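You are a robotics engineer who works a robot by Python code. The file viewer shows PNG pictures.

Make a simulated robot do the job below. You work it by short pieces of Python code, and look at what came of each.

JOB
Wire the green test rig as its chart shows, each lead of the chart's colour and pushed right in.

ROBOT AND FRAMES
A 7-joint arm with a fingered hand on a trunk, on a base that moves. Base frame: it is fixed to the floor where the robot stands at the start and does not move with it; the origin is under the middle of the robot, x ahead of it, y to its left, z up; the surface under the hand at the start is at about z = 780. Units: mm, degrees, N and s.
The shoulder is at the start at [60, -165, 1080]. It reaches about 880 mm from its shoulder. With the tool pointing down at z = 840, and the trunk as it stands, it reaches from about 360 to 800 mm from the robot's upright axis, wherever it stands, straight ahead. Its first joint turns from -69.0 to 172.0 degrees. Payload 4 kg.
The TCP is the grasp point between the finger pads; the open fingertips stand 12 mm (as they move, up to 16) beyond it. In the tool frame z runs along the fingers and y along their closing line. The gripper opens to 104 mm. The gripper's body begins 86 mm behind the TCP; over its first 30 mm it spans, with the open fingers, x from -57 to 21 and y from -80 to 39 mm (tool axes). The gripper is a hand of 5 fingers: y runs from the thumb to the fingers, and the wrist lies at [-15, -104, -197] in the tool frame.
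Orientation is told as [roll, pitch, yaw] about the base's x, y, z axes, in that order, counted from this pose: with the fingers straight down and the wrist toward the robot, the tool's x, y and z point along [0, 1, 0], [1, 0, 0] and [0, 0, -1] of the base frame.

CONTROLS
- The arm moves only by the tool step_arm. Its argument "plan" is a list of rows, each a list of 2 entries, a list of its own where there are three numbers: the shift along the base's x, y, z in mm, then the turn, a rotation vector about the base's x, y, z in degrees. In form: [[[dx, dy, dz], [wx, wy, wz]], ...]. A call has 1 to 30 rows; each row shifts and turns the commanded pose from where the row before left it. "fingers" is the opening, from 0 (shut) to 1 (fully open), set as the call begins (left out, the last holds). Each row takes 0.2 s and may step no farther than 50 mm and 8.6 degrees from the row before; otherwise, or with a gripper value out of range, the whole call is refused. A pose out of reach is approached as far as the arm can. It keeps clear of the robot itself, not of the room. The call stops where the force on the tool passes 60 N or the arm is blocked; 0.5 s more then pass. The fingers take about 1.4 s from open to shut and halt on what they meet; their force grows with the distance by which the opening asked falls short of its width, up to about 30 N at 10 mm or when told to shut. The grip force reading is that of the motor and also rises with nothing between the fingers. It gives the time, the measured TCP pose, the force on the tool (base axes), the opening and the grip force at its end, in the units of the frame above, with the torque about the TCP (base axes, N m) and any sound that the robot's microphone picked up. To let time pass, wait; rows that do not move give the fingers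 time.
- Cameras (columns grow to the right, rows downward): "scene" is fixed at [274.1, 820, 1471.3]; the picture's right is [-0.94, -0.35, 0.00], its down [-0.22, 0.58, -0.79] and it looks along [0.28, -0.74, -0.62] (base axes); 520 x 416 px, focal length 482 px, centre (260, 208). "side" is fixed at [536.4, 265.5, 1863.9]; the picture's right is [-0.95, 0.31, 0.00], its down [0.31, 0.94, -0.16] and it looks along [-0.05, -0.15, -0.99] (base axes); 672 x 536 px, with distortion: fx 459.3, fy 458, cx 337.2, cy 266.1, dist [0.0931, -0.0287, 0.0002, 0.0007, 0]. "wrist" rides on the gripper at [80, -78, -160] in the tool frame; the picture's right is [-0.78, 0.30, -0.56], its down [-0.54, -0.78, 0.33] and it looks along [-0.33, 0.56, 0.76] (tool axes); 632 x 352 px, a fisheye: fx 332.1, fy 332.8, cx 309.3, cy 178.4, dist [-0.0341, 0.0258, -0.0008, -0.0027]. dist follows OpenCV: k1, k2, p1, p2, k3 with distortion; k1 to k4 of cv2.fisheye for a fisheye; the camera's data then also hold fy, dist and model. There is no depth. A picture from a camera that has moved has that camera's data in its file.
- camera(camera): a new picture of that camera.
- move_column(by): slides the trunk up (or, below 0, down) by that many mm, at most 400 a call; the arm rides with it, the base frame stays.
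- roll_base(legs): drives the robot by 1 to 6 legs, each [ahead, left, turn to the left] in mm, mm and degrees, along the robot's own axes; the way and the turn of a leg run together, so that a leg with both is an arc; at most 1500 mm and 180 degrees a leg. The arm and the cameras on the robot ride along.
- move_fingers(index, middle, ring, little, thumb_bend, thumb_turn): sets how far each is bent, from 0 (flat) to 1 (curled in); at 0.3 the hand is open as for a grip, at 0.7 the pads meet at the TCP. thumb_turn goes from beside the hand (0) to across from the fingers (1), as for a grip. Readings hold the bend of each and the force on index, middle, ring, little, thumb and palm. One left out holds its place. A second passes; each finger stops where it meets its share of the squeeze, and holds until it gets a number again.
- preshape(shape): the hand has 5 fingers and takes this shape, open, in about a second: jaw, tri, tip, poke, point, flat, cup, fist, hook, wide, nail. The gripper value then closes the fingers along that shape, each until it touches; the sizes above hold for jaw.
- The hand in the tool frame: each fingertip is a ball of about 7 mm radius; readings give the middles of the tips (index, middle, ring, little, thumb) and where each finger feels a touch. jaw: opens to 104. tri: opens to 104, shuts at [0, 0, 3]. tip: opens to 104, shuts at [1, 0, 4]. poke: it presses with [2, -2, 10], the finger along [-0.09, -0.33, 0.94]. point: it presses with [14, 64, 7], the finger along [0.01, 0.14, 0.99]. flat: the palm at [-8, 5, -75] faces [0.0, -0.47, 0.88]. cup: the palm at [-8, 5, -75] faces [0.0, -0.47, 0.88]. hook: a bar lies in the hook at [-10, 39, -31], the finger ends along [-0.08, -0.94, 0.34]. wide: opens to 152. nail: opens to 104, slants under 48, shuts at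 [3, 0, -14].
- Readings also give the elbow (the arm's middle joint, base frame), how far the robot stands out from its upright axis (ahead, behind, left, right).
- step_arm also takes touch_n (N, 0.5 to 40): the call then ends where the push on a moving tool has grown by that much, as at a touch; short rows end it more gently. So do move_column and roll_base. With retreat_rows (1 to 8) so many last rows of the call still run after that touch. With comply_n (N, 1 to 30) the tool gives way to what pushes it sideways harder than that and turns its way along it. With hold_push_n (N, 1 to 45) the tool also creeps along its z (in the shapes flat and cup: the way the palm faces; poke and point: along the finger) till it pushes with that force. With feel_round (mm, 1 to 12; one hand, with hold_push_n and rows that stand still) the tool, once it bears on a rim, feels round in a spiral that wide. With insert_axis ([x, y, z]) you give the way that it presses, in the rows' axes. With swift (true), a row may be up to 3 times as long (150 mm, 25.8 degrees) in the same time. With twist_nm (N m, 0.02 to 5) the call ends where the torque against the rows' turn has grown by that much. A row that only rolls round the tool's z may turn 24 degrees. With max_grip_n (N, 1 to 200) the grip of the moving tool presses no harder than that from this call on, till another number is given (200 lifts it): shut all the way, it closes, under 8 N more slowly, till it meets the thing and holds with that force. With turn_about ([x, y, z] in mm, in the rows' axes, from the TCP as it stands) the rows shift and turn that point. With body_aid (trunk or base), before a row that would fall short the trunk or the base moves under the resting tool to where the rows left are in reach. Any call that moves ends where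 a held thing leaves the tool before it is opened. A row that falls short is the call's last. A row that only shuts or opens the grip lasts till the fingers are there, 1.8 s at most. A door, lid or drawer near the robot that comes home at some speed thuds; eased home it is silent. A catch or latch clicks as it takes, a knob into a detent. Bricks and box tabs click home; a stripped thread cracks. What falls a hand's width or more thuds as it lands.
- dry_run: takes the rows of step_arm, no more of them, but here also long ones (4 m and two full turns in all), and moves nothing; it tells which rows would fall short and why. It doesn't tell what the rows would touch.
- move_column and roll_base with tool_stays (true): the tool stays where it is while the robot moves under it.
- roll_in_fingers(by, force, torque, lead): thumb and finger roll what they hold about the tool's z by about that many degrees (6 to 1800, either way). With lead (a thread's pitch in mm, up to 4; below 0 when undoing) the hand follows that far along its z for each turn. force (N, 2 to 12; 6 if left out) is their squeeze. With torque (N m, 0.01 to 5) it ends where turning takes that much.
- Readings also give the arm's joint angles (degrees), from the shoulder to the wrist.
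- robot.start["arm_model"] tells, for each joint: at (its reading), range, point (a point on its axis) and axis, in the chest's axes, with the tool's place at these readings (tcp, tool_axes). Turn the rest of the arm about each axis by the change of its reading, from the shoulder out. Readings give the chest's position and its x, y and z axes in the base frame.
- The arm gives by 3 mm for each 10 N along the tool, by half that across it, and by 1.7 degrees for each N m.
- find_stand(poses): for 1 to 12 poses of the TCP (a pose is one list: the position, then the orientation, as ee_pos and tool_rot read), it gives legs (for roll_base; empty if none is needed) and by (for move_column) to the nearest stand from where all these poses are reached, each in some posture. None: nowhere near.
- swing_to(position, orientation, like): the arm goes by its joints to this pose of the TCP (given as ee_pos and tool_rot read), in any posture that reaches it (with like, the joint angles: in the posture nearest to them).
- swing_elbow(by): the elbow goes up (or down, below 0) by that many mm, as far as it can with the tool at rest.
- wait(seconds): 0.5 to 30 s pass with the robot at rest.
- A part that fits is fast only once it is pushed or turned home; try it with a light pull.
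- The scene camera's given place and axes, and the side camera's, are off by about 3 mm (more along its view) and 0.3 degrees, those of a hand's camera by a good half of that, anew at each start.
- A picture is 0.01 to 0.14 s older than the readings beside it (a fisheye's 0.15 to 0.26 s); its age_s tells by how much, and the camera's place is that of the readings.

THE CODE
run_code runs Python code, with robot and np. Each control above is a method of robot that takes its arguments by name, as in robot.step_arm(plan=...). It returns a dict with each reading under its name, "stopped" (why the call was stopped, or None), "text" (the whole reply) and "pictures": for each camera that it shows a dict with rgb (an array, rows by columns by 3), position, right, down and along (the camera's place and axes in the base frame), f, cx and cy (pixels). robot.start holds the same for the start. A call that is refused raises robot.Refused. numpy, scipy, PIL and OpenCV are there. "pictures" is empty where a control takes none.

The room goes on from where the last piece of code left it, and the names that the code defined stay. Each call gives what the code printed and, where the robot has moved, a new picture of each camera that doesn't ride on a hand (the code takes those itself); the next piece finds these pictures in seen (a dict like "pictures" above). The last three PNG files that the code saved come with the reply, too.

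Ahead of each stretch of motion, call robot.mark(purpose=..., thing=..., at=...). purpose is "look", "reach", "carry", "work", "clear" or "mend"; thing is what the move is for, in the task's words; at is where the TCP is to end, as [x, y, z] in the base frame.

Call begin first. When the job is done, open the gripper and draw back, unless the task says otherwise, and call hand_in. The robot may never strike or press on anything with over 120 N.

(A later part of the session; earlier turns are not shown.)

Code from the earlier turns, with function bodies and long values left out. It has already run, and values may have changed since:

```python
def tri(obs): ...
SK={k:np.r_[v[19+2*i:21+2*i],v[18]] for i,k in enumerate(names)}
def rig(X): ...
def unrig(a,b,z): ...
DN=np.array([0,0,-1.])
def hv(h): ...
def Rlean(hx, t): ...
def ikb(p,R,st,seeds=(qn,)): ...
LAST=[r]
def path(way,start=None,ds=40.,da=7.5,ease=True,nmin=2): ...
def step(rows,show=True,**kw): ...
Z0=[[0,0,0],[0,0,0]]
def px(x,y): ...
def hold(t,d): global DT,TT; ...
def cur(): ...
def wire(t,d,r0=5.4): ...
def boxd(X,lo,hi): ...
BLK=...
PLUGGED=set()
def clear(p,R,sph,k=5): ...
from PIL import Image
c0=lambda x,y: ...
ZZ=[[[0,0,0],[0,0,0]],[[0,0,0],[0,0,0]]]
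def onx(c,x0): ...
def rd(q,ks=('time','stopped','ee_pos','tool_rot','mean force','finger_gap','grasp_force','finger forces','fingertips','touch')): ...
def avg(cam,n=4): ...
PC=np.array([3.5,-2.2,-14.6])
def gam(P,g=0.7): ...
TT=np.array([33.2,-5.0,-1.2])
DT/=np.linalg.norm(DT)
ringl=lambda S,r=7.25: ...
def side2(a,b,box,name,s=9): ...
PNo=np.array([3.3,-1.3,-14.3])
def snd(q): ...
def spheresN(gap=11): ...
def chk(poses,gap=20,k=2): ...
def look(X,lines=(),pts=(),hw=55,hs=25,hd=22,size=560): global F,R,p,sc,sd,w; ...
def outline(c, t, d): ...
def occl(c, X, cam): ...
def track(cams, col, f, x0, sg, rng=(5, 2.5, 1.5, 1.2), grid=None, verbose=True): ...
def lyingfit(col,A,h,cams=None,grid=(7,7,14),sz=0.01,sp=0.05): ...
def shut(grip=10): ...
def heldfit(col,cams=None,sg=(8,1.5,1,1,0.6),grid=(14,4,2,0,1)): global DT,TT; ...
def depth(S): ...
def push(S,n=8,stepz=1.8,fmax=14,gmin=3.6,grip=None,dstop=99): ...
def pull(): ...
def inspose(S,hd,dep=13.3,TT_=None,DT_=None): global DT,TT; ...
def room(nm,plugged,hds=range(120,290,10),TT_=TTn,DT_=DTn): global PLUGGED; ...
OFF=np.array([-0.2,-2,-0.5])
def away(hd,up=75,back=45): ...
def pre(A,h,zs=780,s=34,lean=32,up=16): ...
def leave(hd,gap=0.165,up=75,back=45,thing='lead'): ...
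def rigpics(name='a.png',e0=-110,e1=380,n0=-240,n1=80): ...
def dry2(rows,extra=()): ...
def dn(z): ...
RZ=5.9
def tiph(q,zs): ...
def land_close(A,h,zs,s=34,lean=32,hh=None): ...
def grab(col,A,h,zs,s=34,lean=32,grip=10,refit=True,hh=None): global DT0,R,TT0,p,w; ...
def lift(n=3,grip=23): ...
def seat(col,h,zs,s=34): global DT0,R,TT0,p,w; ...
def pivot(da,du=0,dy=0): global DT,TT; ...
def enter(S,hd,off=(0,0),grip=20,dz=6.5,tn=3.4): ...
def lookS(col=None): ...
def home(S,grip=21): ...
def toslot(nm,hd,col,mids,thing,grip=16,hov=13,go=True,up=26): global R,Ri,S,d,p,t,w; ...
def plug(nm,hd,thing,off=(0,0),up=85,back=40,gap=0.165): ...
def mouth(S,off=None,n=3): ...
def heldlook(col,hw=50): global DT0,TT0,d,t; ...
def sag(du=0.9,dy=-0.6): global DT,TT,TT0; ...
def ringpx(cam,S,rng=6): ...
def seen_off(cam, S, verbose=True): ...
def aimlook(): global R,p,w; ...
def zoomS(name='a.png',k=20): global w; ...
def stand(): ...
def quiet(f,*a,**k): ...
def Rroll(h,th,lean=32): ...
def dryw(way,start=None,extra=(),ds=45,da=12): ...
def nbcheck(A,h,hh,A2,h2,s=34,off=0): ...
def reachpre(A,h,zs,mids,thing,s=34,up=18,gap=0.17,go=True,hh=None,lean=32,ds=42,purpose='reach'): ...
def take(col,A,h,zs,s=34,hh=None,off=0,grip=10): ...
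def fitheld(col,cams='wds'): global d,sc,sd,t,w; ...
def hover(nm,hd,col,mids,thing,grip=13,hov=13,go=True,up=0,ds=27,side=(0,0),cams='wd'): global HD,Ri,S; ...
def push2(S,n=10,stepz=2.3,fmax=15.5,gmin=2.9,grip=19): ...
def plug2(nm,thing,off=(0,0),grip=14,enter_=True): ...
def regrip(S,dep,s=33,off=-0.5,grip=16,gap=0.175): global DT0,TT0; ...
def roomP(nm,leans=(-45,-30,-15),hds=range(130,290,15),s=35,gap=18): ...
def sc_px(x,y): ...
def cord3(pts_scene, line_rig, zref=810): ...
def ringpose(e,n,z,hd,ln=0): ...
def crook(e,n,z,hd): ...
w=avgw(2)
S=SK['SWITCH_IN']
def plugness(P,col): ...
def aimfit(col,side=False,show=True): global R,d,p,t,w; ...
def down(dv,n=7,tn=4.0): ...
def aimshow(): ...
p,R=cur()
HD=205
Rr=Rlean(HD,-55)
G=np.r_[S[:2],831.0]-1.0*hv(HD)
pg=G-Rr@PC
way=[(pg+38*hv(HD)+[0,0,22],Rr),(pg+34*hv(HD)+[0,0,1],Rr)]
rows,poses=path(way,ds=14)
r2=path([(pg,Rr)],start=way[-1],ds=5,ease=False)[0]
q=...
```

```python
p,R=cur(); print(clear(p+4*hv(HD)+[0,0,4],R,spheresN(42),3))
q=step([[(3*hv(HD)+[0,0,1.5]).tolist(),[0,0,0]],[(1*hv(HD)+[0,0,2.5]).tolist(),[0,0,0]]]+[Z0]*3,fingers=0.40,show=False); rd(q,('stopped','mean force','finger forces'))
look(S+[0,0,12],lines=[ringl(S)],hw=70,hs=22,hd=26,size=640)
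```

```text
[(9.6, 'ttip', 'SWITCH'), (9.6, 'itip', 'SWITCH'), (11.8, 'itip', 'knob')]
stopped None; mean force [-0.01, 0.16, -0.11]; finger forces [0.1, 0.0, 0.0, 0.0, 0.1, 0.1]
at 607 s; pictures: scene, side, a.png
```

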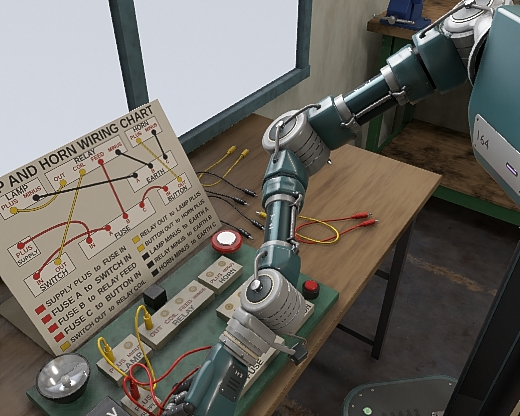

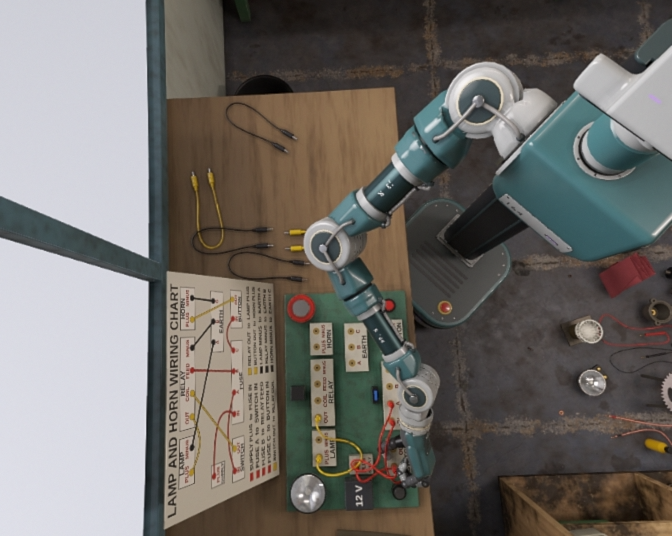

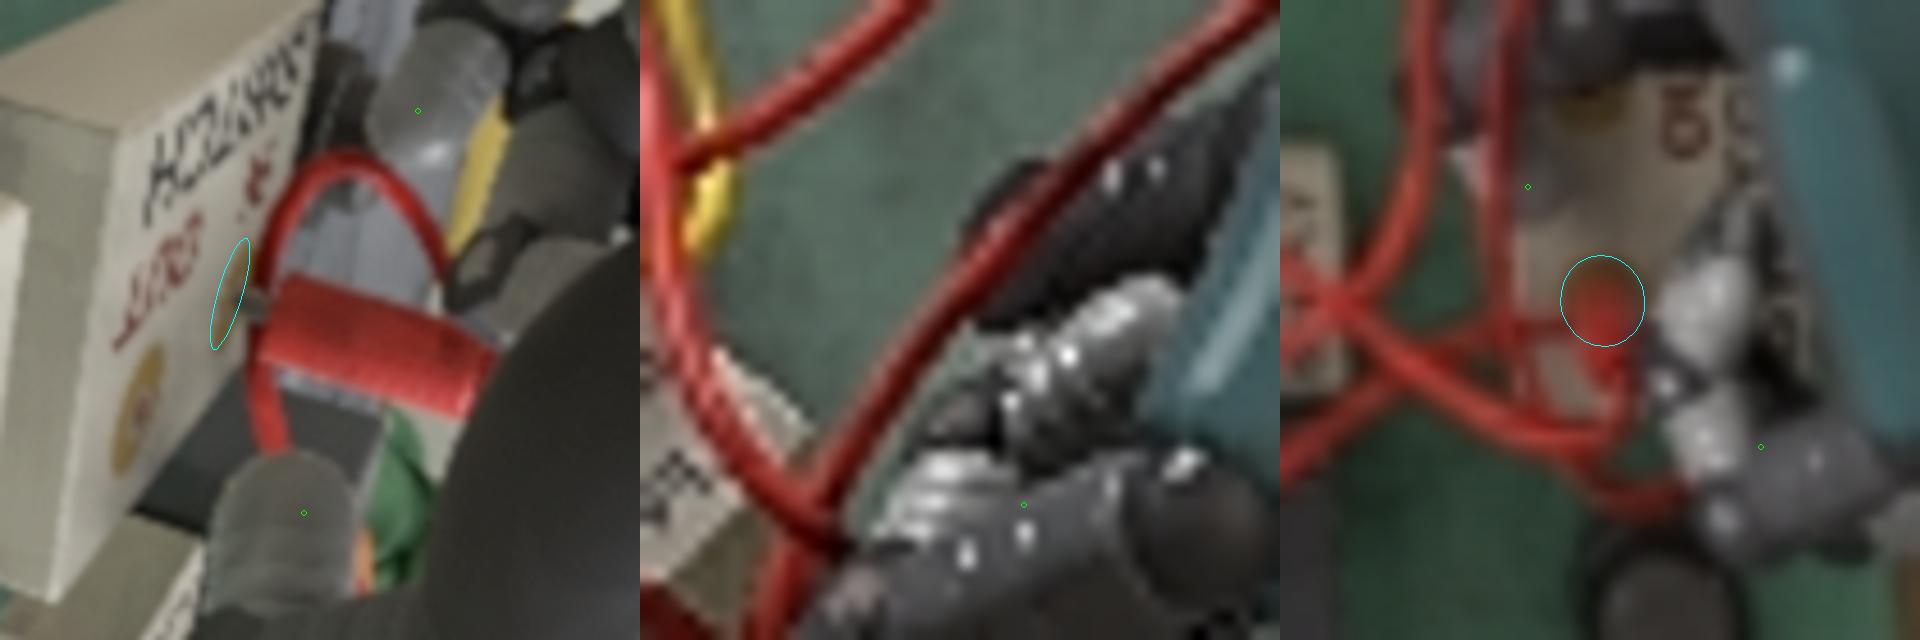

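```python
import inspect
print(BLK); print(PC,PNo,RZ,OFF)
look(S+[0,0,12],hw=75,hs=35,hd=30,size=640); rigpics('b.png')
Image.fromarray(gam(w,0.8)['rgb']).resize((1264,704),Image.LANCZOS).save('c.png')
```

```text
{'board': ((-87, -207.5, 780), (372, 72, 802)), 'HORN': ((-17, -35.5, 802), (52, 14.2, 819.4)), 'RELAY': ((62, -35.5, 802), (203, 14.2, 819.4)), 'LAMP': ((212, -35.5, 802), (283, 14.2, 819.4)), 'EARTH': ((-15, -113.7, 802), (90, -64, 819.4)), 'SUPPLY': ((263, -113.7, 802), (303, -64, 819.4)), 'BUTTON': ((-20, -193.8, 802), (50, -144, 819.4)), 'FUSE': ((71, -193.8, 802), (215, -144, 819.4)), 'SWITCH': ((235, -193.8, 802), (306, -144, 819.4)), '12V': ((305, -112, 802), (368, -50, 835)), 'relaycube': ((117, 27, 802), (147, 57, 832)), 'fuse': ((123, -134, 802), (161, -118, 822)), 'knob': ((321, -181, 802), (351, -151, 827)), 'button': ((-67, -181, 802), (-37, -151, 825)), 'horn': ((-82, 2, 802), (-22, 62, 833)), 'lamp': ((290, -13, 802), (365, 62, 845))}
[  3.5  -2.2 -14.6] [  3.3  -1.3 -14.3] 5.9 [-0.2 -2.  -0.5]
at 607 s; pictures: a.png, b.png, c.png
```

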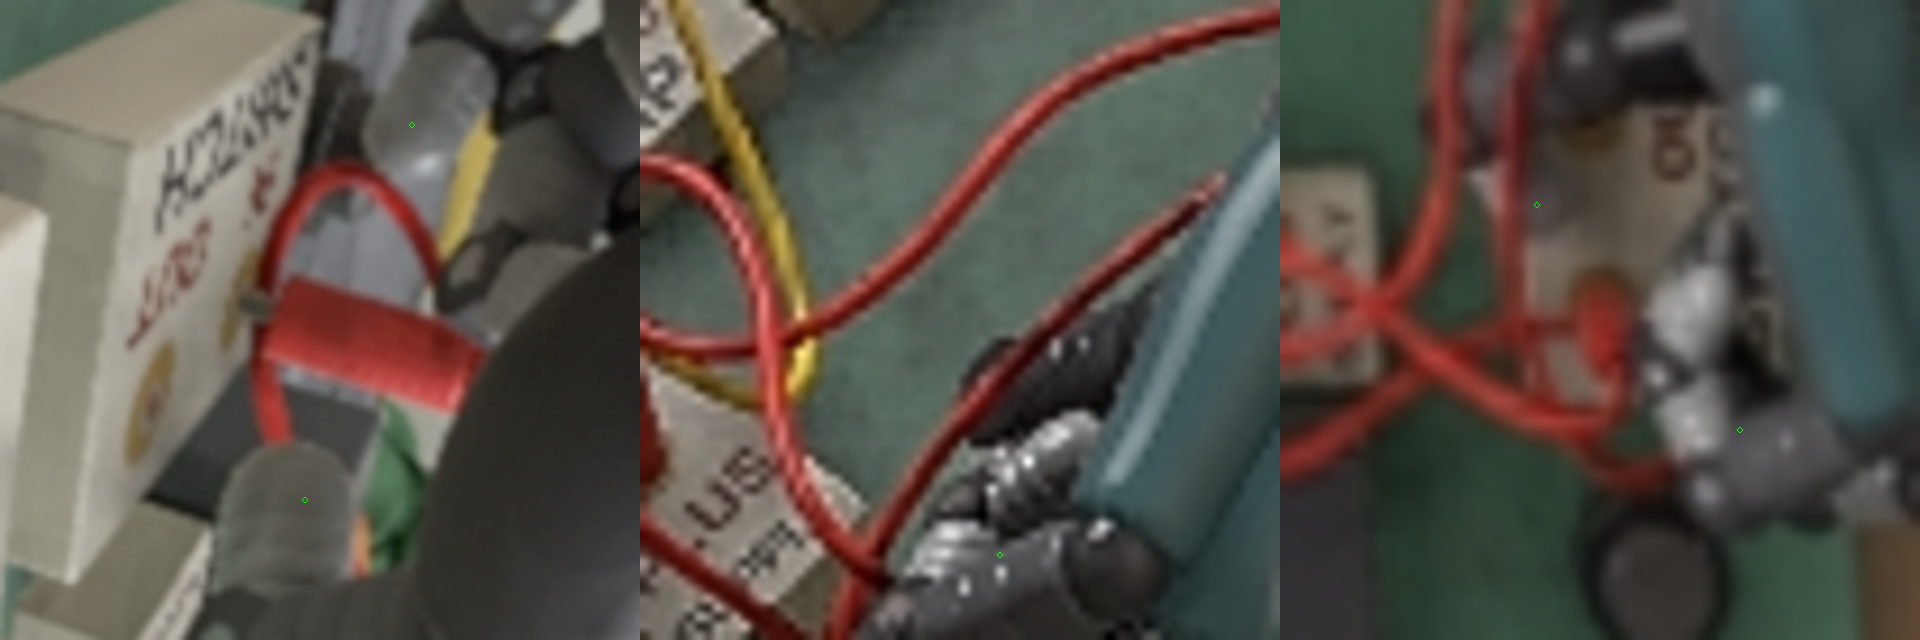

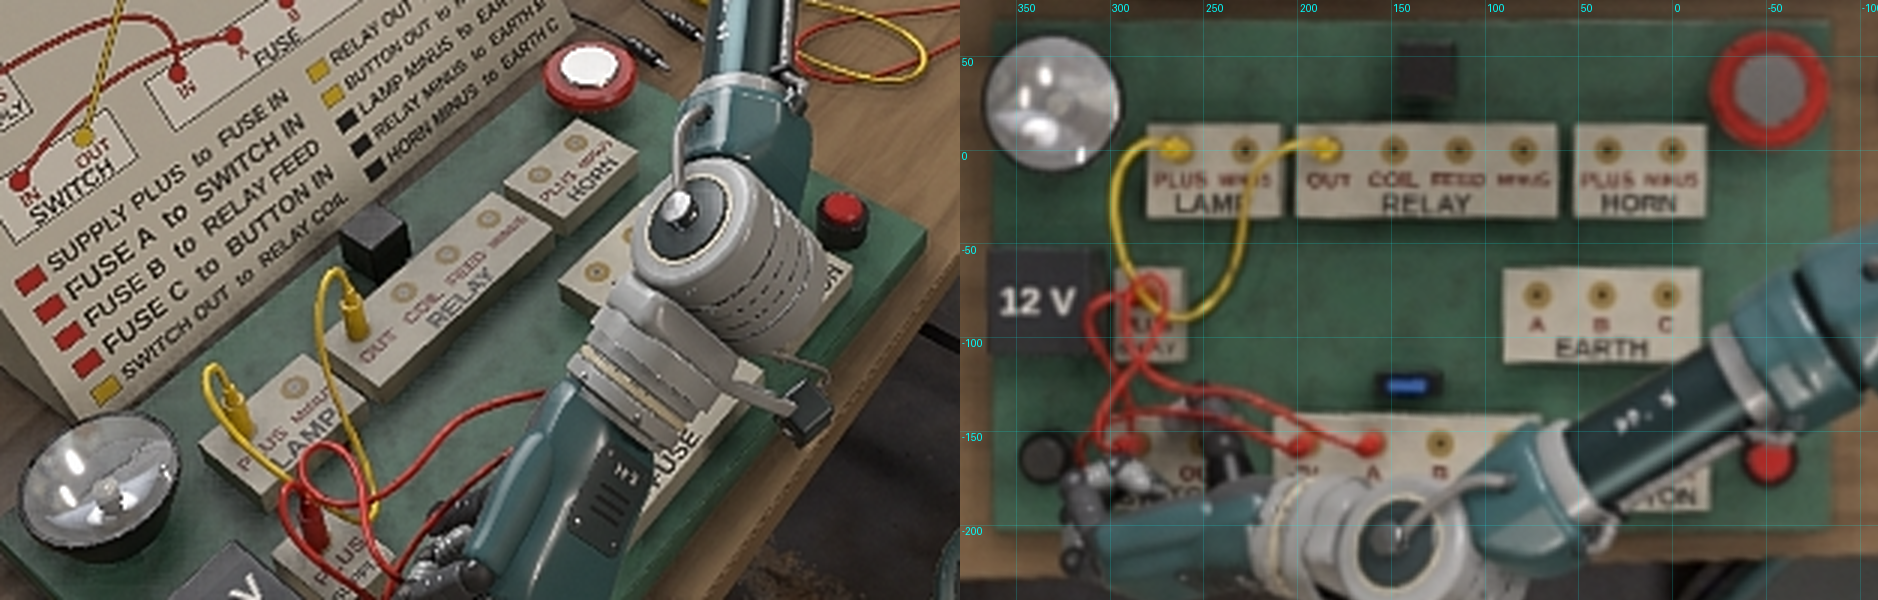

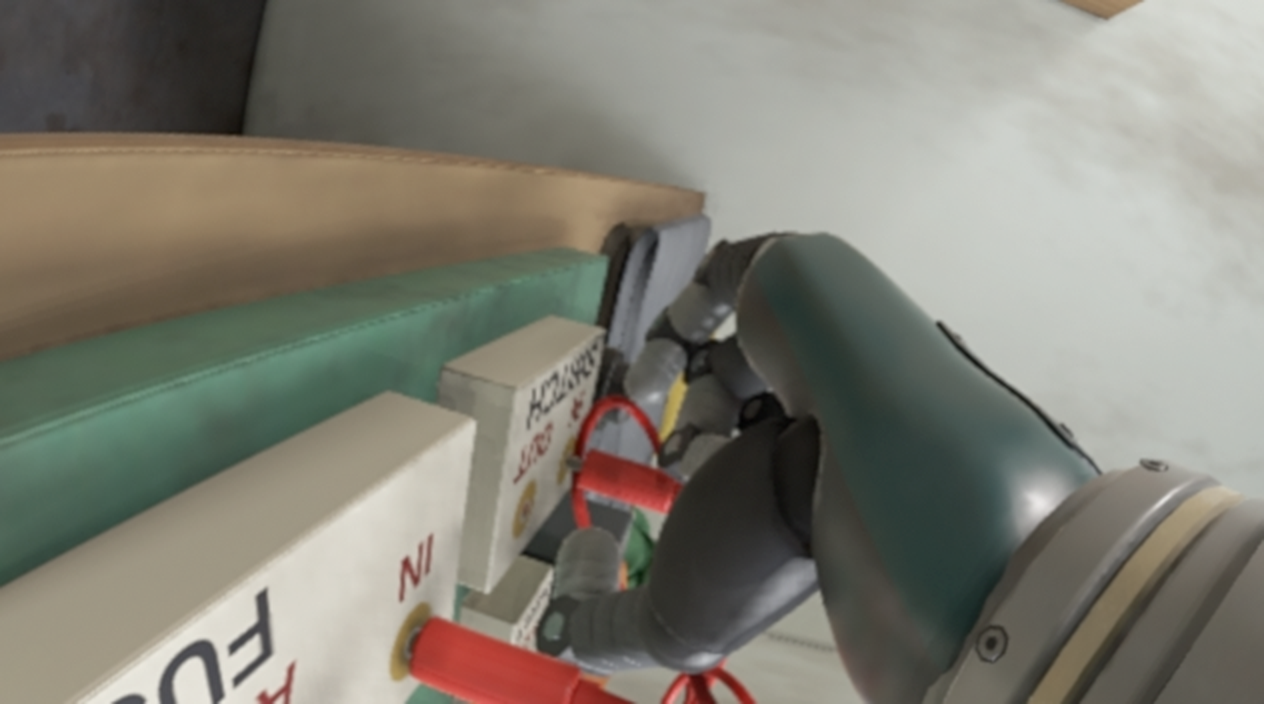

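```python
p,R=cur(); print('PC',rig(p+R@PC),[rig(p+R@np.array(f)).round(1) for f in LAST[0]['fingertips']])
def pcpose(e,n,z,hd,ln): 
    Rr=Rlean(hd,ln); return (unrig(e,n,z)-Rr@PC,Rr)
PLUGGED.add('SWITCH_IN')
w1=rig(S+30*hv(205))
way=[pcpose(w1[0],w1[1],839,200,-55),pcpose(292,-200,843,182,-55),pcpose(308,-200,843,168,-55)]
rows,poses=path(way,ds=12,da=6); chk(poses[1:],27,4); print(len(rows))
ex=path([pcpose(310,-177,841,168,-55),pcpose(330,-180,866,168,-55)],start=way[-1],ds=30,ease=False); chk(ex[1],27,3)
if dry2(rows,ex[0]):
    robot.mark(purpose='mend',thing='red lead cord under the plug',at=way[-1][0].tolist())
    q=step(rows+ZZ,fingers=0.27,show=False); rd(q)
    look(unrig(300,-168,836),hw=75,hs=35,hd=30,size=640); rigpics('b.png')
```

```text
PC [ 283.09 -162.65  834.96] [array([ 307. , -181.7,  834.9]), array([ 268.5, -175.5,  863. ]), array([ 269.4, -171.2,  881.6]), array([ 267.7, -170.6,  895.8]), array([ 264.8, -144.6,  837.8])]
least clearance [((9.0, 'ttip', 'SWITCH'), 0), ((9.4, 'tMCP', 'FUSE_IN'), 1), ((12.6, 'ttip', 'SWITCH'), 2), ((14.3, 'ttip', 'SWITCH'), 3), ((15.8, 'ttip', 'SWITCH'), 4)]
9
least clearance [((3.9, 'ttip', 'SWITCH_IN'), 1), ((12.4, 'tIP', 'SWITCH_IN'), 2), ((16.7, 'ttip', 'SWITCH'), 0)]
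time 609.1; stopped None; ee_pos [483.9, 582.5, 837.6]; tool_rot [-54.9, 0.2, 78.1]; mean force [0.6, -0.16, -0.22]; finger_gap 27.3; grasp_force 0.0; finger forces [0.0, 0.1, 0.0, 0.1, 0.0, 0.1]; fingertips [[2.2, 20.8, -14.4], [-8.3, -4.7, -46.5], [-25.7, -6.9, -54.1], [-36.3, -8.3, -62.2], [1.8, -21.6, -15.3]]; touch None
at 609 s; pictures: scene, side, a.png, b.png
```

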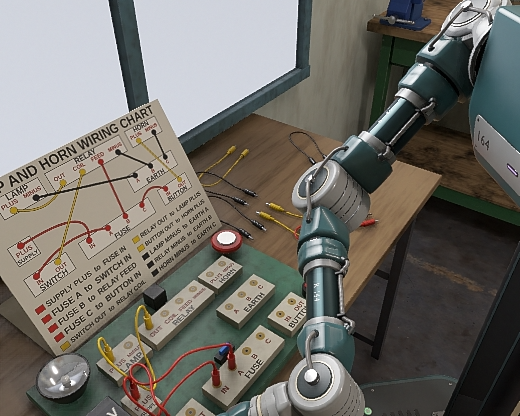

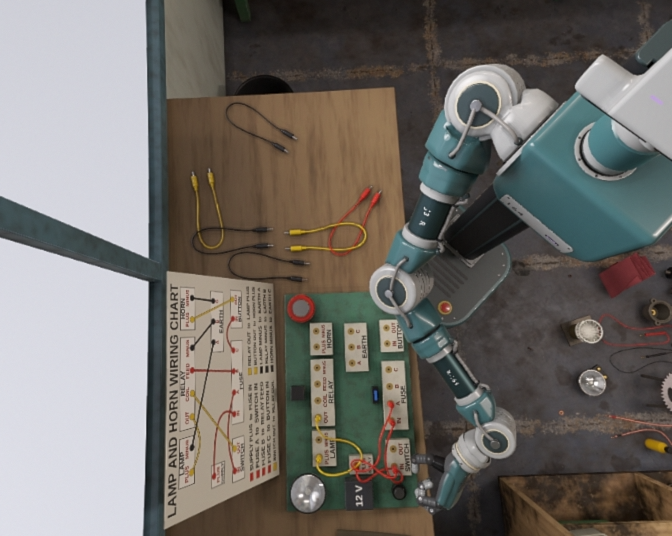

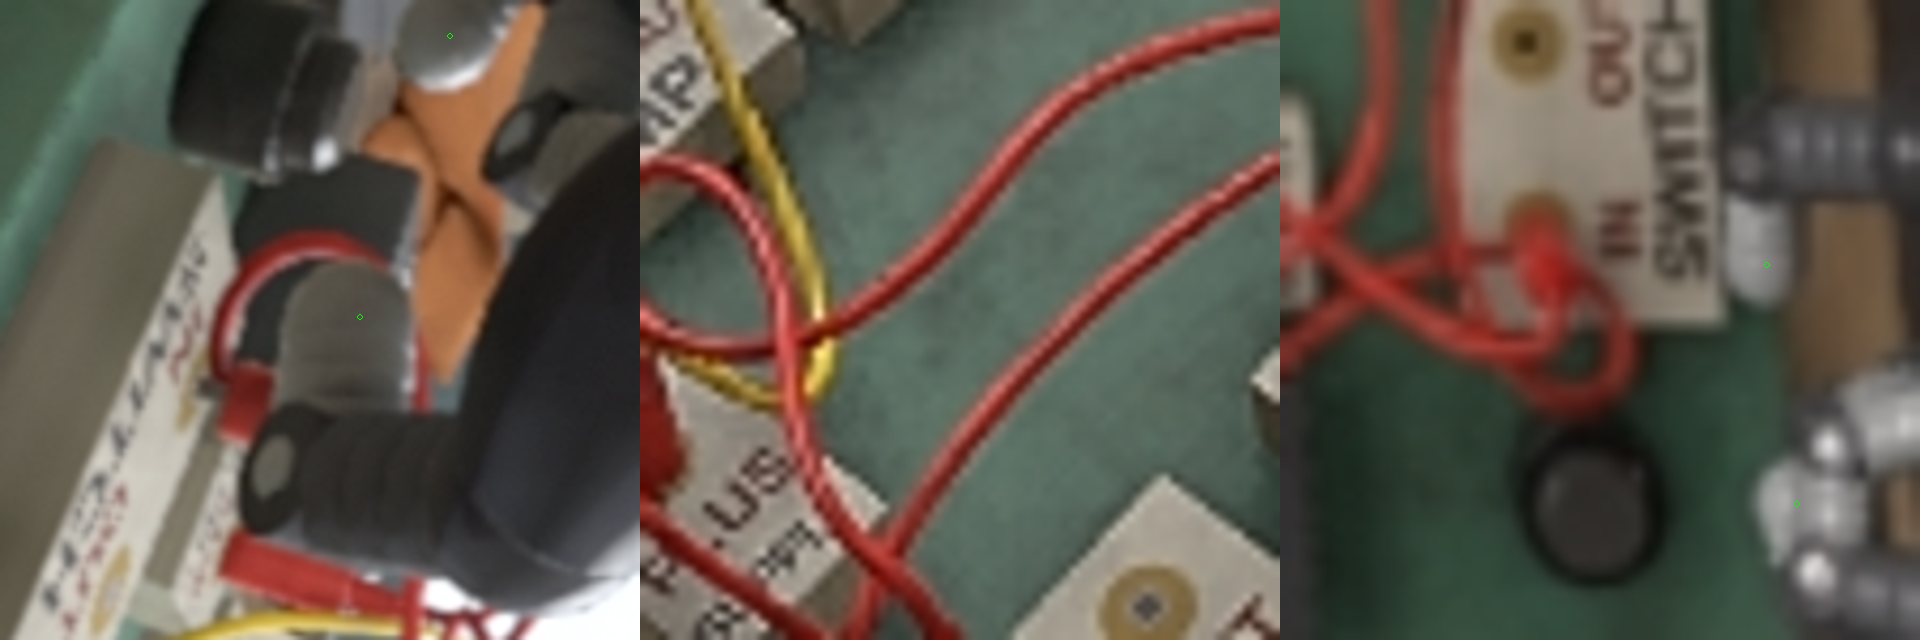

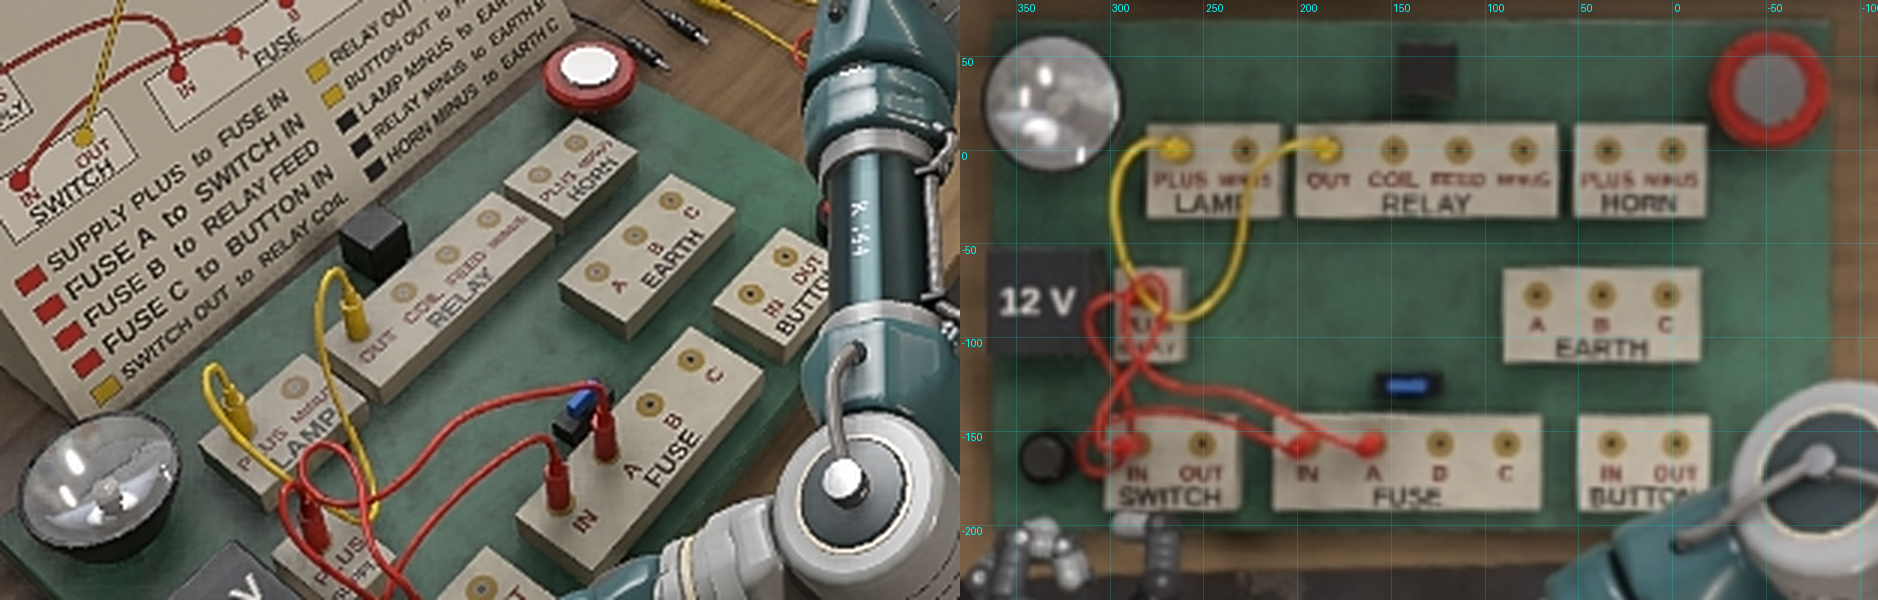

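```python
def match3(ptsA,lineB,n=400):
    LB=np.array(lineB,float); T=np.r_[0,np.cumsum(np.linalg.norm(np.diff(LB,axis=0),axis=1))]; tt=np.linspace(0,T[-1],n)
    ob=[px(np.interp(x,T,LB[:,0]),np.interp(x,T,LB[:,1])) for x in tt]; out=[]
    for a in ptsA:
        oa=px(*a); rs=[tri([oa,o]) for o in ob]; er=np.array([r[1][0]+r[1][1] for r in rs])
        loc=[i for i in range(n) if (i==0 or er[i]<er[i-1]) and (i==n-1 or er[i]<=er[i+1]) and er[i]<2.5]
        print(a,[(rig(rs[i][0]).round(1).tolist(),round(er[i],1)) for i in loc]); out.append([rs[i][0] for i in loc])
    return out
o=match3([(220,360),(222,310),(250,262),(310,240),(375,258),(412,310),(424,370)],[(1545,258),(1580,264),(1605,285),(1622,330),(1620,372),(1600,398),(1570,406),(1530,393),(1495,358),(1470,315),(1456,270),(1445,200)])
```

```text
(220, 360) [([292.3, -159.1, 822.0], np.float64(0.0)), ([298.4, -142.4, 818.3], np.float64(0.0))]
(222, 310) [([296.3, -168.9, 821.6], np.float64(0.0)), ([306.0, -145.2, 816.0], np.float64(0.0))]
(250, 262) [([303.5, -172.3, 823.6], np.float64(0.0)), ([313.4, -150.6, 818.5], np.float64(0.0))]
(310, 240) [([310.2, -171.3, 830.4], np.float64(0.1)), ([316.5, -158.6, 828.0], np.float64(0.1))]
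(375, 258) [([313.0, -165.9, 839.6], np.float64(0.3))]
(412, 310) [([305.0, -169.3, 847.8], np.float64(0.1)), ([311.0, -156.1, 846.6], np.float64(0.0))]
(424, 370) [([296.4, -169.1, 852.2], np.float64(0.1)), ([305.1, -148.0, 850.7], np.float64(0.0))]
at 609 s; pictures: none, as the robot has not moved
```

```python
st=stand(); qn0=np.array(LAST[0]['joint angles'])
for hd in (115,125,135,150):
    for ln in (-25,-40,-55):
        pp,Rr=pcpose(307,-160,836,hd,ln); q_,m=ikb(pp,Rr,st,[qn0])
        pp2,_=pcpose(288,-158,849,hd,ln); PLUGGED.discard('SWITCH_IN'); c2=clear(pp2,Rr,spheresN(18),1); PLUGGED.add('SWITCH_IN')
        print(hd,ln,'margin %.0f'%m,np.round(q_),clear(pp,Rr,spheresN(20),3),c2)
```

```text
115 -25 margin -5 [ 59. -23. -79.  33.  10. -85.  60.] [(3.0, 'ttip', 'SWITCH_IN'), (3.0, 'itip', 'knob'), (9.2, 'ttip', 'SWITCH')] [(21.8, 'itip', 'SWITCH')]
115 -40 margin -152 [144. -23. -51.   2.   4.  74.  56.] [(3.1, 'ttip', 'SWITCH_IN'), (3.3, 'itip', 'knob'), (9.2, 'ttip', 'SWITCH')] [(22.1, 'itip', 'SWITCH')]
115 -55 margin -25 [  55.  -23.  -71.   19.  -15. -101.   45.] [(3.3, 'ttip', 'SWITCH_IN'), (3.6, 'itip', 'knob'), (9.2, 'ttip', 'SWITCH')] [(22.2, 'iDIP', '12V')]
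125 -25 margin 3 [ 57. -20. -78.  44.   9. -83.  54.] [(0.2, 'ttip', 'SWITCH_IN'), (1.7, 'itip', 'knob'), (8.4, 'iDIP', 'knob')] [(21.6, 'iDIP', 'knob')]
125 -40 margin -13 [ 57. -23. -80.  26.   1. -85.  48.] [(0.3, 'ttip', 'SWITCH_IN'), (2.0, 'itip', 'knob'), (7.6, 'iDIP', 'knob')] [(20.8, 'iDIP', 'knob')]
125 -55 margin -156 [138. -23.  -5.   2.  -1.  60. -11.] [(0.5, 'ttip', 'SWITCH_IN'), (2.3, 'itip', 'knob'), (6.7, 'iDIP', 'knob')] [(19.8, 'iDIP', 'knob')]
135 -25 margin 8 [ 56. -15. -78.  53.   8. -79.  47.] [(-2.7, 'ttip', 'SWITCH_IN'), (1.2, 'itip', 'knob'), (6.1, 'iDIP', 'knob')] [(19.5, 'iDIP', 'knob')]
135 -40 margin -2 [ 55. -23. -80.  39.  -1. -82.  42.] [(-2.5, 'ttip', 'SWITCH_IN'), (1.5, 'itip', 'knob'), (5.4, 'iDIP', 'knob')] [(18.8, 'iDIP', 'knob')]
135 -55 margin -20 [ 53. -23. -80.  20. -14. -82.  38.] [(-2.3, 'ttip', 'SWITCH_IN'), (1.8, 'itip', 'knob'), (4.5, 'iDIP', 'knob')] [(17.9, 'iDIP', 'knob')]
150 -25 margin 14 [ 54.  -9. -76.  62.   9. -72.  34.] [(-6.8, 'ttip', 'SWITCH_IN'), (1.2, 'itip', 'knob'), (5.0, 'iDIP', 'knob')] [(18.2, 'iDIP', 'knob')]
150 -40 margin 8 [ 52. -15. -79.  55.  -4. -77.  32.] [(-6.7, 'ttip', 'SWITCH_IN'), (1.5, 'itip', 'knob'), (4.6, 'iDIP', 'knob')] [(17.7, 'iDIP', 'knob')]
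150 -55 margin 1 [ 49. -22. -80.  45. -18. -79.  28.] [(-6.5, 'ttip', 'SWITCH_IN'), (1.8, 'itip', 'knob'), (3.9, 'iDIP', 'knob')] [(17.1, 'iDIP', 'knob')]
at 609 s; pictures: none, as the robot has not moved
```

```python
way=[pcpose(324,-187,846,138,-32),pcpose(315,-172,840,130,-27),pcpose(308.5,-163,836,130,-27)]
rows,poses=path(way,ds=8,da=6); chk(poses[1:],19,4); print(len(rows))
ex=path([pcpose(325,-168,846,132,-27),pcpose(330,-176,862,135,-27)],start=way[-1],ds=30,ease=False)
if dry2(rows,ex[0]):
    robot.mark(purpose='mend',thing='red lead cord under the plug',at=way[-1][0].tolist())
    q=step(rows+ZZ,fingers=0.19,show=False); rd(q)
    look(unrig(305,-163,836),hw=65,hs=35,hd=30,size=640)
```

```text
least clearance [((1.2, 'itip', 'knob'), 11), ((2.1, 'itip', 'knob'), 10), ((4.4, 'itip', 'knob'), 9), ((7.3, 'itip', 'knob'), 8), ((10.3, 'itip', 'knob'), 7)]
12
time 613.1; stopped None; ee_pos [516.3, 567.3, 823.2]; tool_rot [-27.1, 0.3, 40.1]; mean force [-0.23, 0.14, 0.16]; finger_gap 20.0; grasp_force 0.0; finger forces [0.0, 0.0, 0.1, 0.0, 0.1, 0.0]; fingertips [[3.5, 17.0, -14.2], [-8.3, -4.7, -46.5], [-25.7, -6.9, -54.1], [-36.1, -9.4, -60.7], [2.8, -17.8, -15.2]]; touch None
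at 614 s; pictures: scene, side, a.png
```

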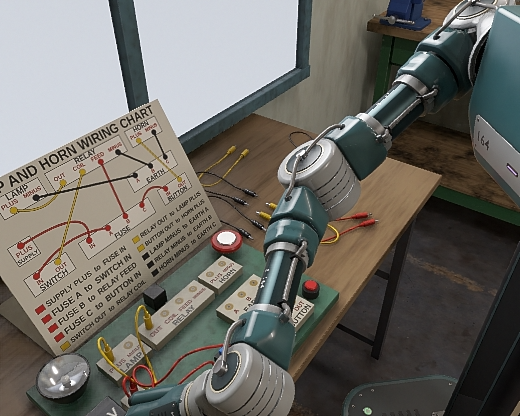

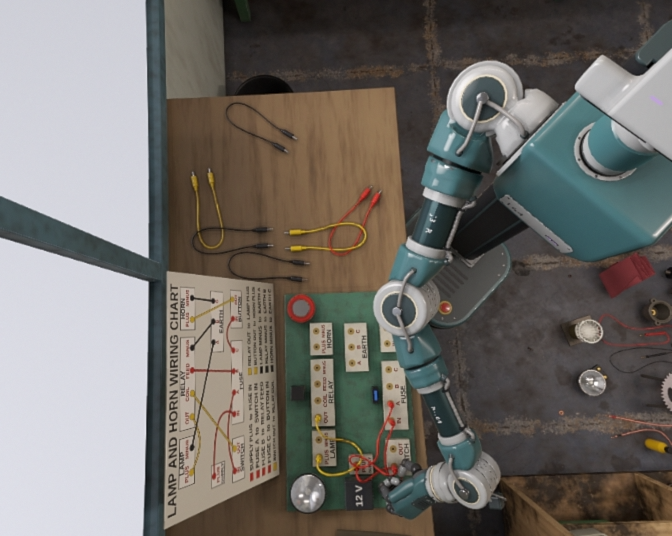

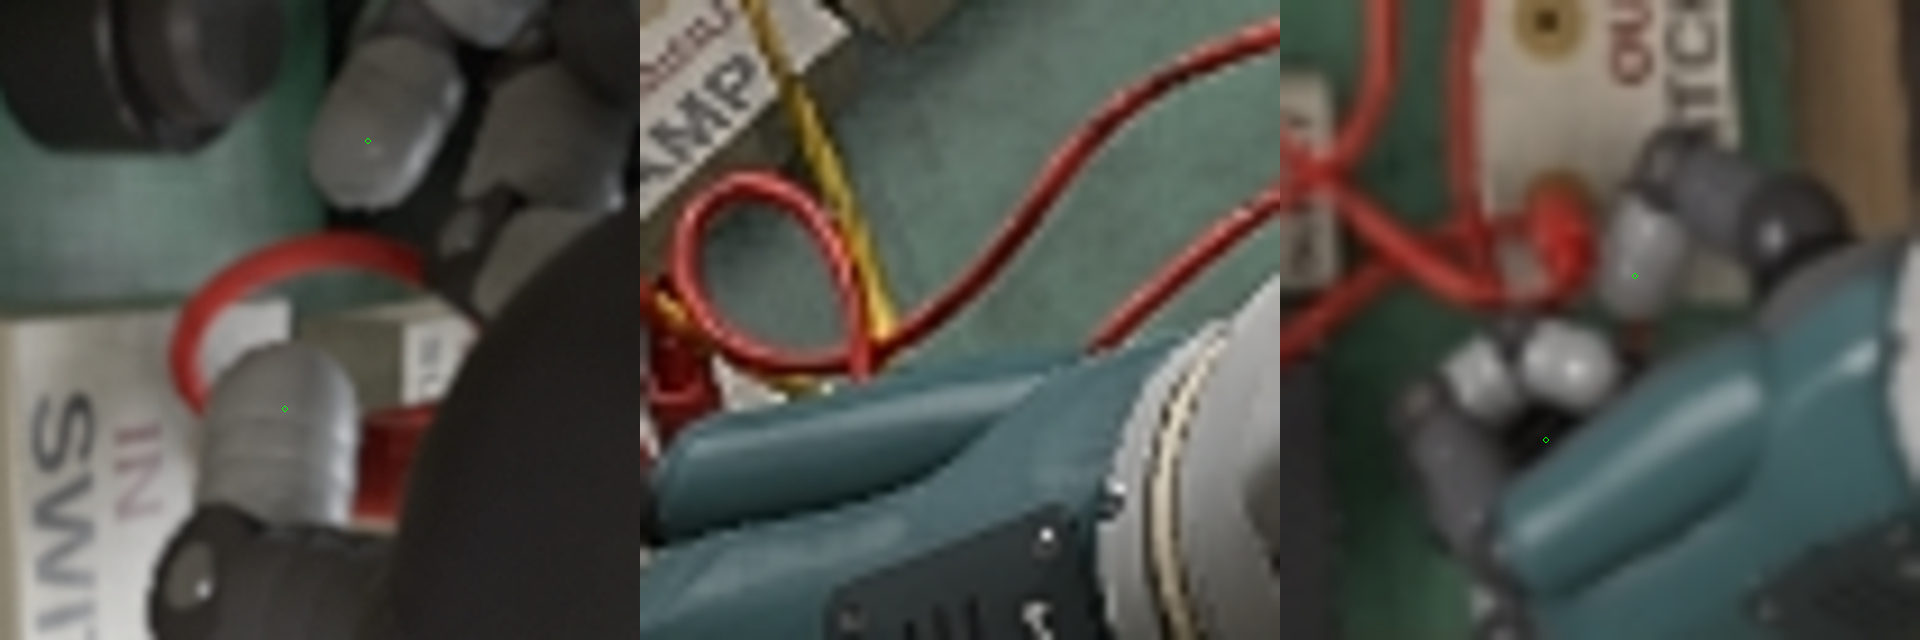

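```python
q=step([Z0]*3,fingers=0.0,max_grip_n=5,show=False); rd(q,('mean force','finger_gap','grasp_force','finger forces','touch'))
way=[pcpose(323,-165,841,130,-27),pcpose(328,-168,858,132,-27)]
rows,poses=path(way,ds=7,da=6); chk(poses[1:],4,3)
robot.mark(purpose='mend',thing='red lead cord under the plug',at=way[-1][0].tolist())
q=step(rows+ZZ,touch_n=4,show=False); rd(q)
look(unrig(305,-163,840),hw=75,hs=35,hd=30,size=640)
```

```text
mean force [-0.17, 0.11, 0.12]; finger_gap 0.0; grasp_force 4.8; finger forces [0.0, 0.1, 0.0, 0.1, 0.1, 0.0]; touch None
least clearance [((1.5, 'itip', 'knob'), 0), ((3.7, 'itip', 'knob'), 1), ((7.0, 'itip', 'knob'), 2), ((12.2, 'itip', 'knob'), 3)]
time 618.0; stopped None; ee_pos [515.5, 585.9, 846.5]; tool_rot [-27.0, -0.2, 41.7]; mean force [-0.01, 0.11, 0.47]; finger_gap 0.0; grasp_force 5.2; finger forces [0.0, 0.0, 0.0, 0.1, 0.1, 0.0]; fingertips [[4.4, 0.9, -14.1], [-7.7, -2.1, -57.4], [-24.9, -5.0, -63.9], [-36.1, -5.9, -69.0], [2.6, -6.9, -15.1]]; touch None
at 618 s; pictures: scene, side, a.png
```

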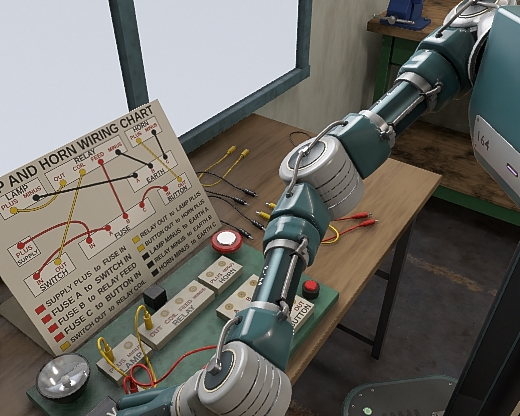

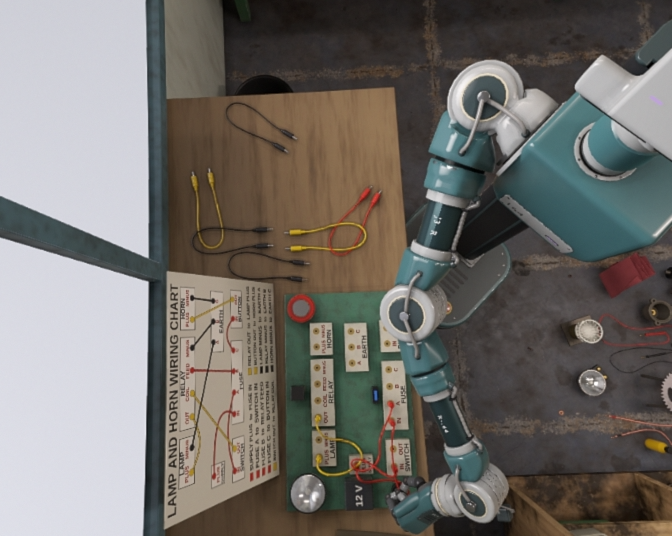

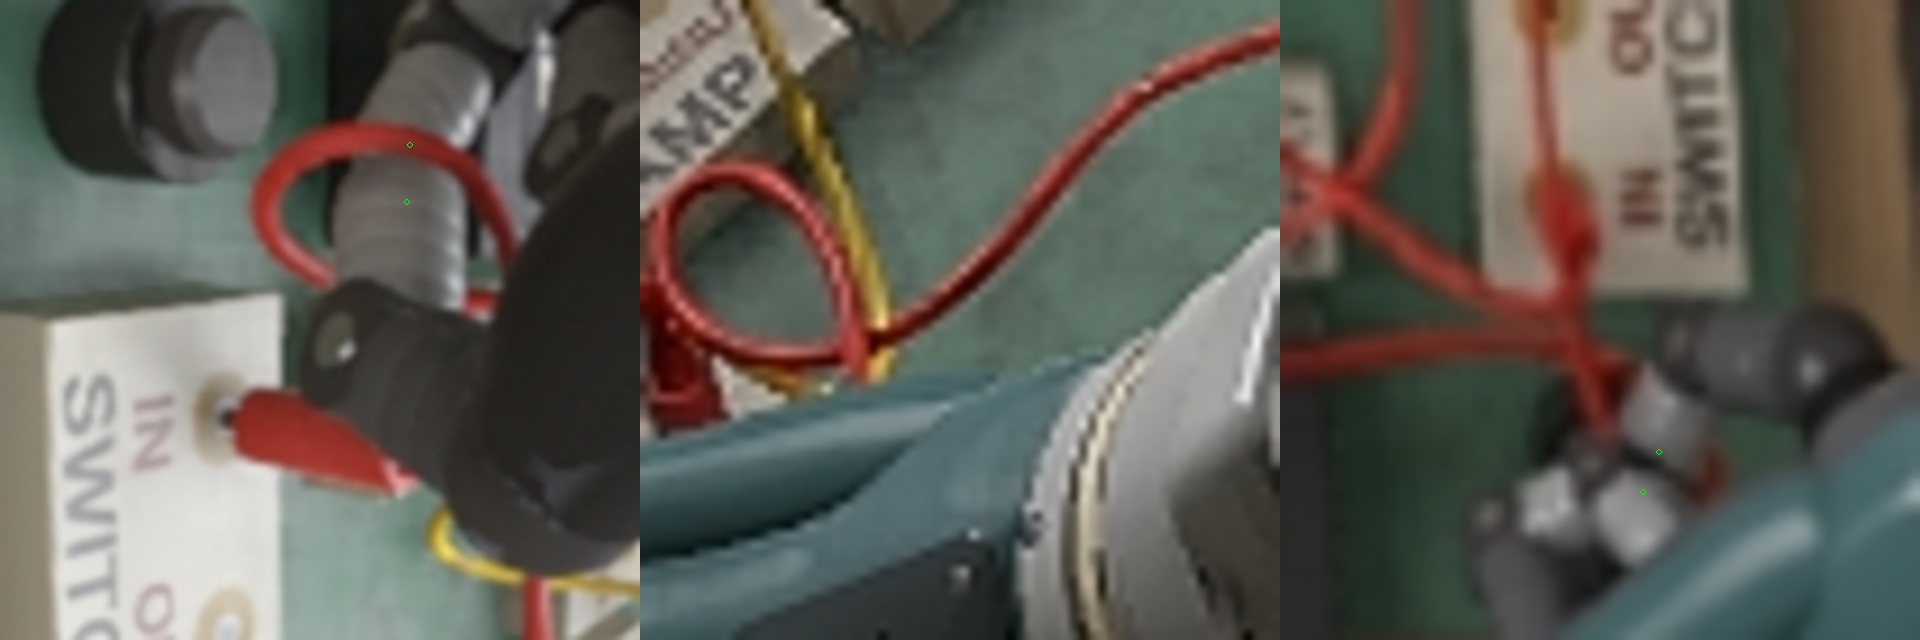

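```python
way=[pcpose(312,-180,857,145,-35),pcpose(291,-180,855,158,-43)]
rows,poses=path(way,ds=8,da=6); chk(poses[1:],4,3)
PLUGGED.discard('SWITCH_IN')
ex=path([pcpose(288,-158,848,160,-45),pcpose(288,-158,838,160,-45)],start=way[-1],ds=30,ease=False); chk(ex[1],19,2)
if dry2(rows,ex[0]):
    robot.mark(purpose='mend',thing='red lead cord under the plug',at=way[-1][0].tolist())
    q=step(rows+ZZ,show=False); rd(q)
    look(unrig(295,-165,842),hw=75,hs=35,hd=30,size=640)
```

```text
least clearance [((9.7, 'ttip', 'SWITCH_IN'), 5), ((10.3, 'ttip', 'SWITCH_IN'), 4), ((12.9, 'ttip', 'SWITCH_IN'), 3), ((16.1, 'ttip', 'SWITCH_IN'), 2)]
least clearance [((6.5, 'iDIP', 'knob'), 2), ((19.5, 'iDIP', 'knob'), 1), ((23.4, 'itip', 'knob'), 0)]
time 619.9; stopped None; ee_pos [497.6, 561.3, 848.1]; tool_rot [-42.8, 0.0, 68.2]; mean force [0.29, 0.05, 0.01]; finger_gap 0.0; grasp_force 4.9; finger forces [0.1, 0.0, 0.1, 0.0, 0.0, 0.0]; fingertips [[4.4, 0.9, -14.1], [-7.7, -2.1, -57.4], [-24.9, -5.0, -63.9], [-36.1, -5.9, -69.0], [2.6, -6.9, -15.1]]; touch None
at 622 s; pictures: scene, side, a.png
```

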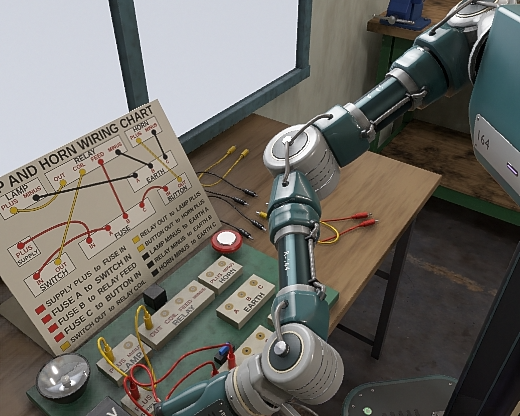

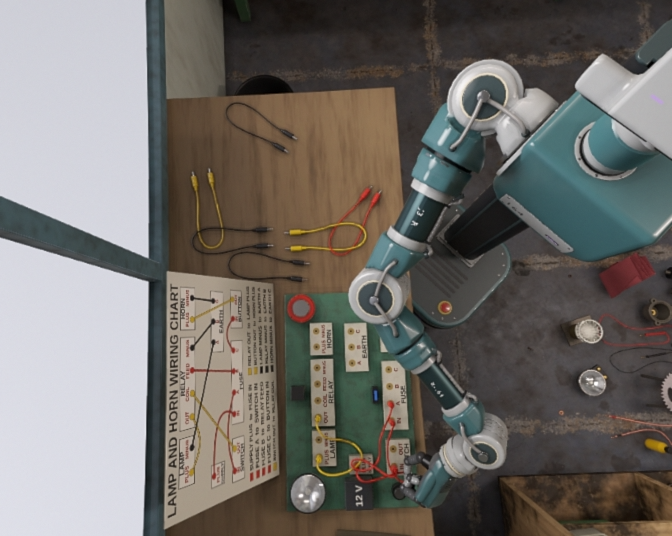

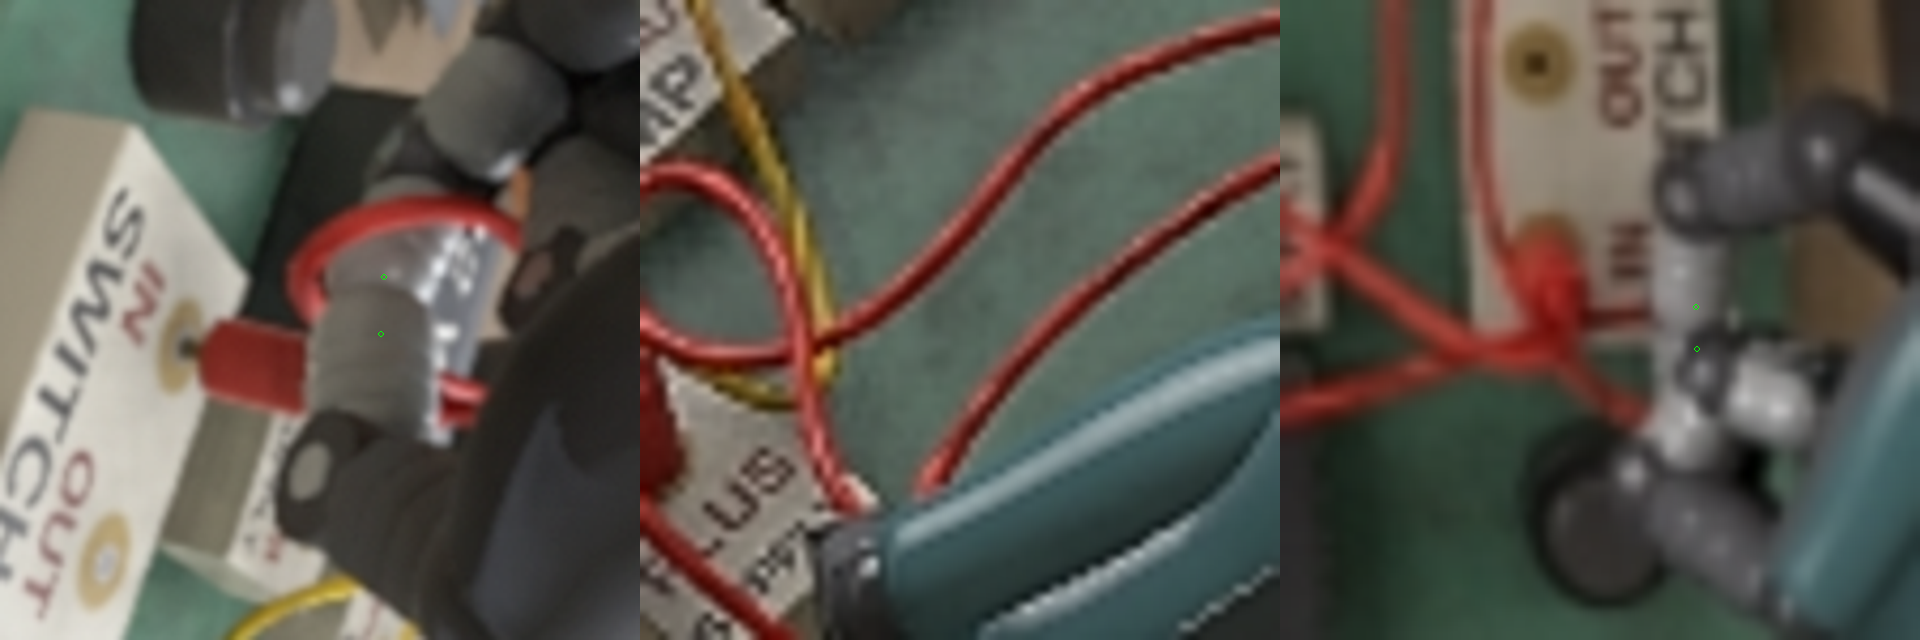

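```python
HD=160; S=SK['SWITCH_IN']; Rr=Rlean(160,-45); G=S+[0,0,34-8.0]-0.5*hv(HD); pg=G-Rr@PC
robot.mark(purpose='reach',thing='red lead plug in SWITCH IN',at=pg.tolist())
rows=path([pcpose(287.5,-177,853,159,-44)],ds=2,ease=False)[0]
q=step(rows,fingers=0.18,show=False)
p,R=cur(); rows=path([(pg+8*hv(HD)+[0,0,2],Rr),(pg,Rr)],ds=6,ease=False)[0]
q=step(rows+ZZ,touch_n=3,show=False); rd(q)
look(S+[0,0,20],hw=70,hs=35,hd=30,size=640,lines=wire(S-[0,0,8],DN,6))
```

```text
time 624.6; stopped stopped in row 6: the force on the tool changed by as much as was asked; the commanded pose now lies on the row's line, as far along as the tool got; ee_pos [518.6, 549.0, 838.3]; tool_rot [-45.1, 0.2, 69.6]; mean force [-1.32, 1.43, 2.35]; finger_gap 19.2; grasp_force 0.1; finger forces [0.0, 1.0, 0.1, 0.0, 0.0, 0.0]; fingertips [[3.4, 17.0, -13.7], [-10.0, -3.4, -47.7], [-25.6, -7.0, -54.8], [-36.2, -7.5, -61.9], [2.8, -17.8, -15.1]]; touch [None, [-8.7, 1.8, -24.9], None, None, None]
at 625 s; pictures: scene, side, a.png
```

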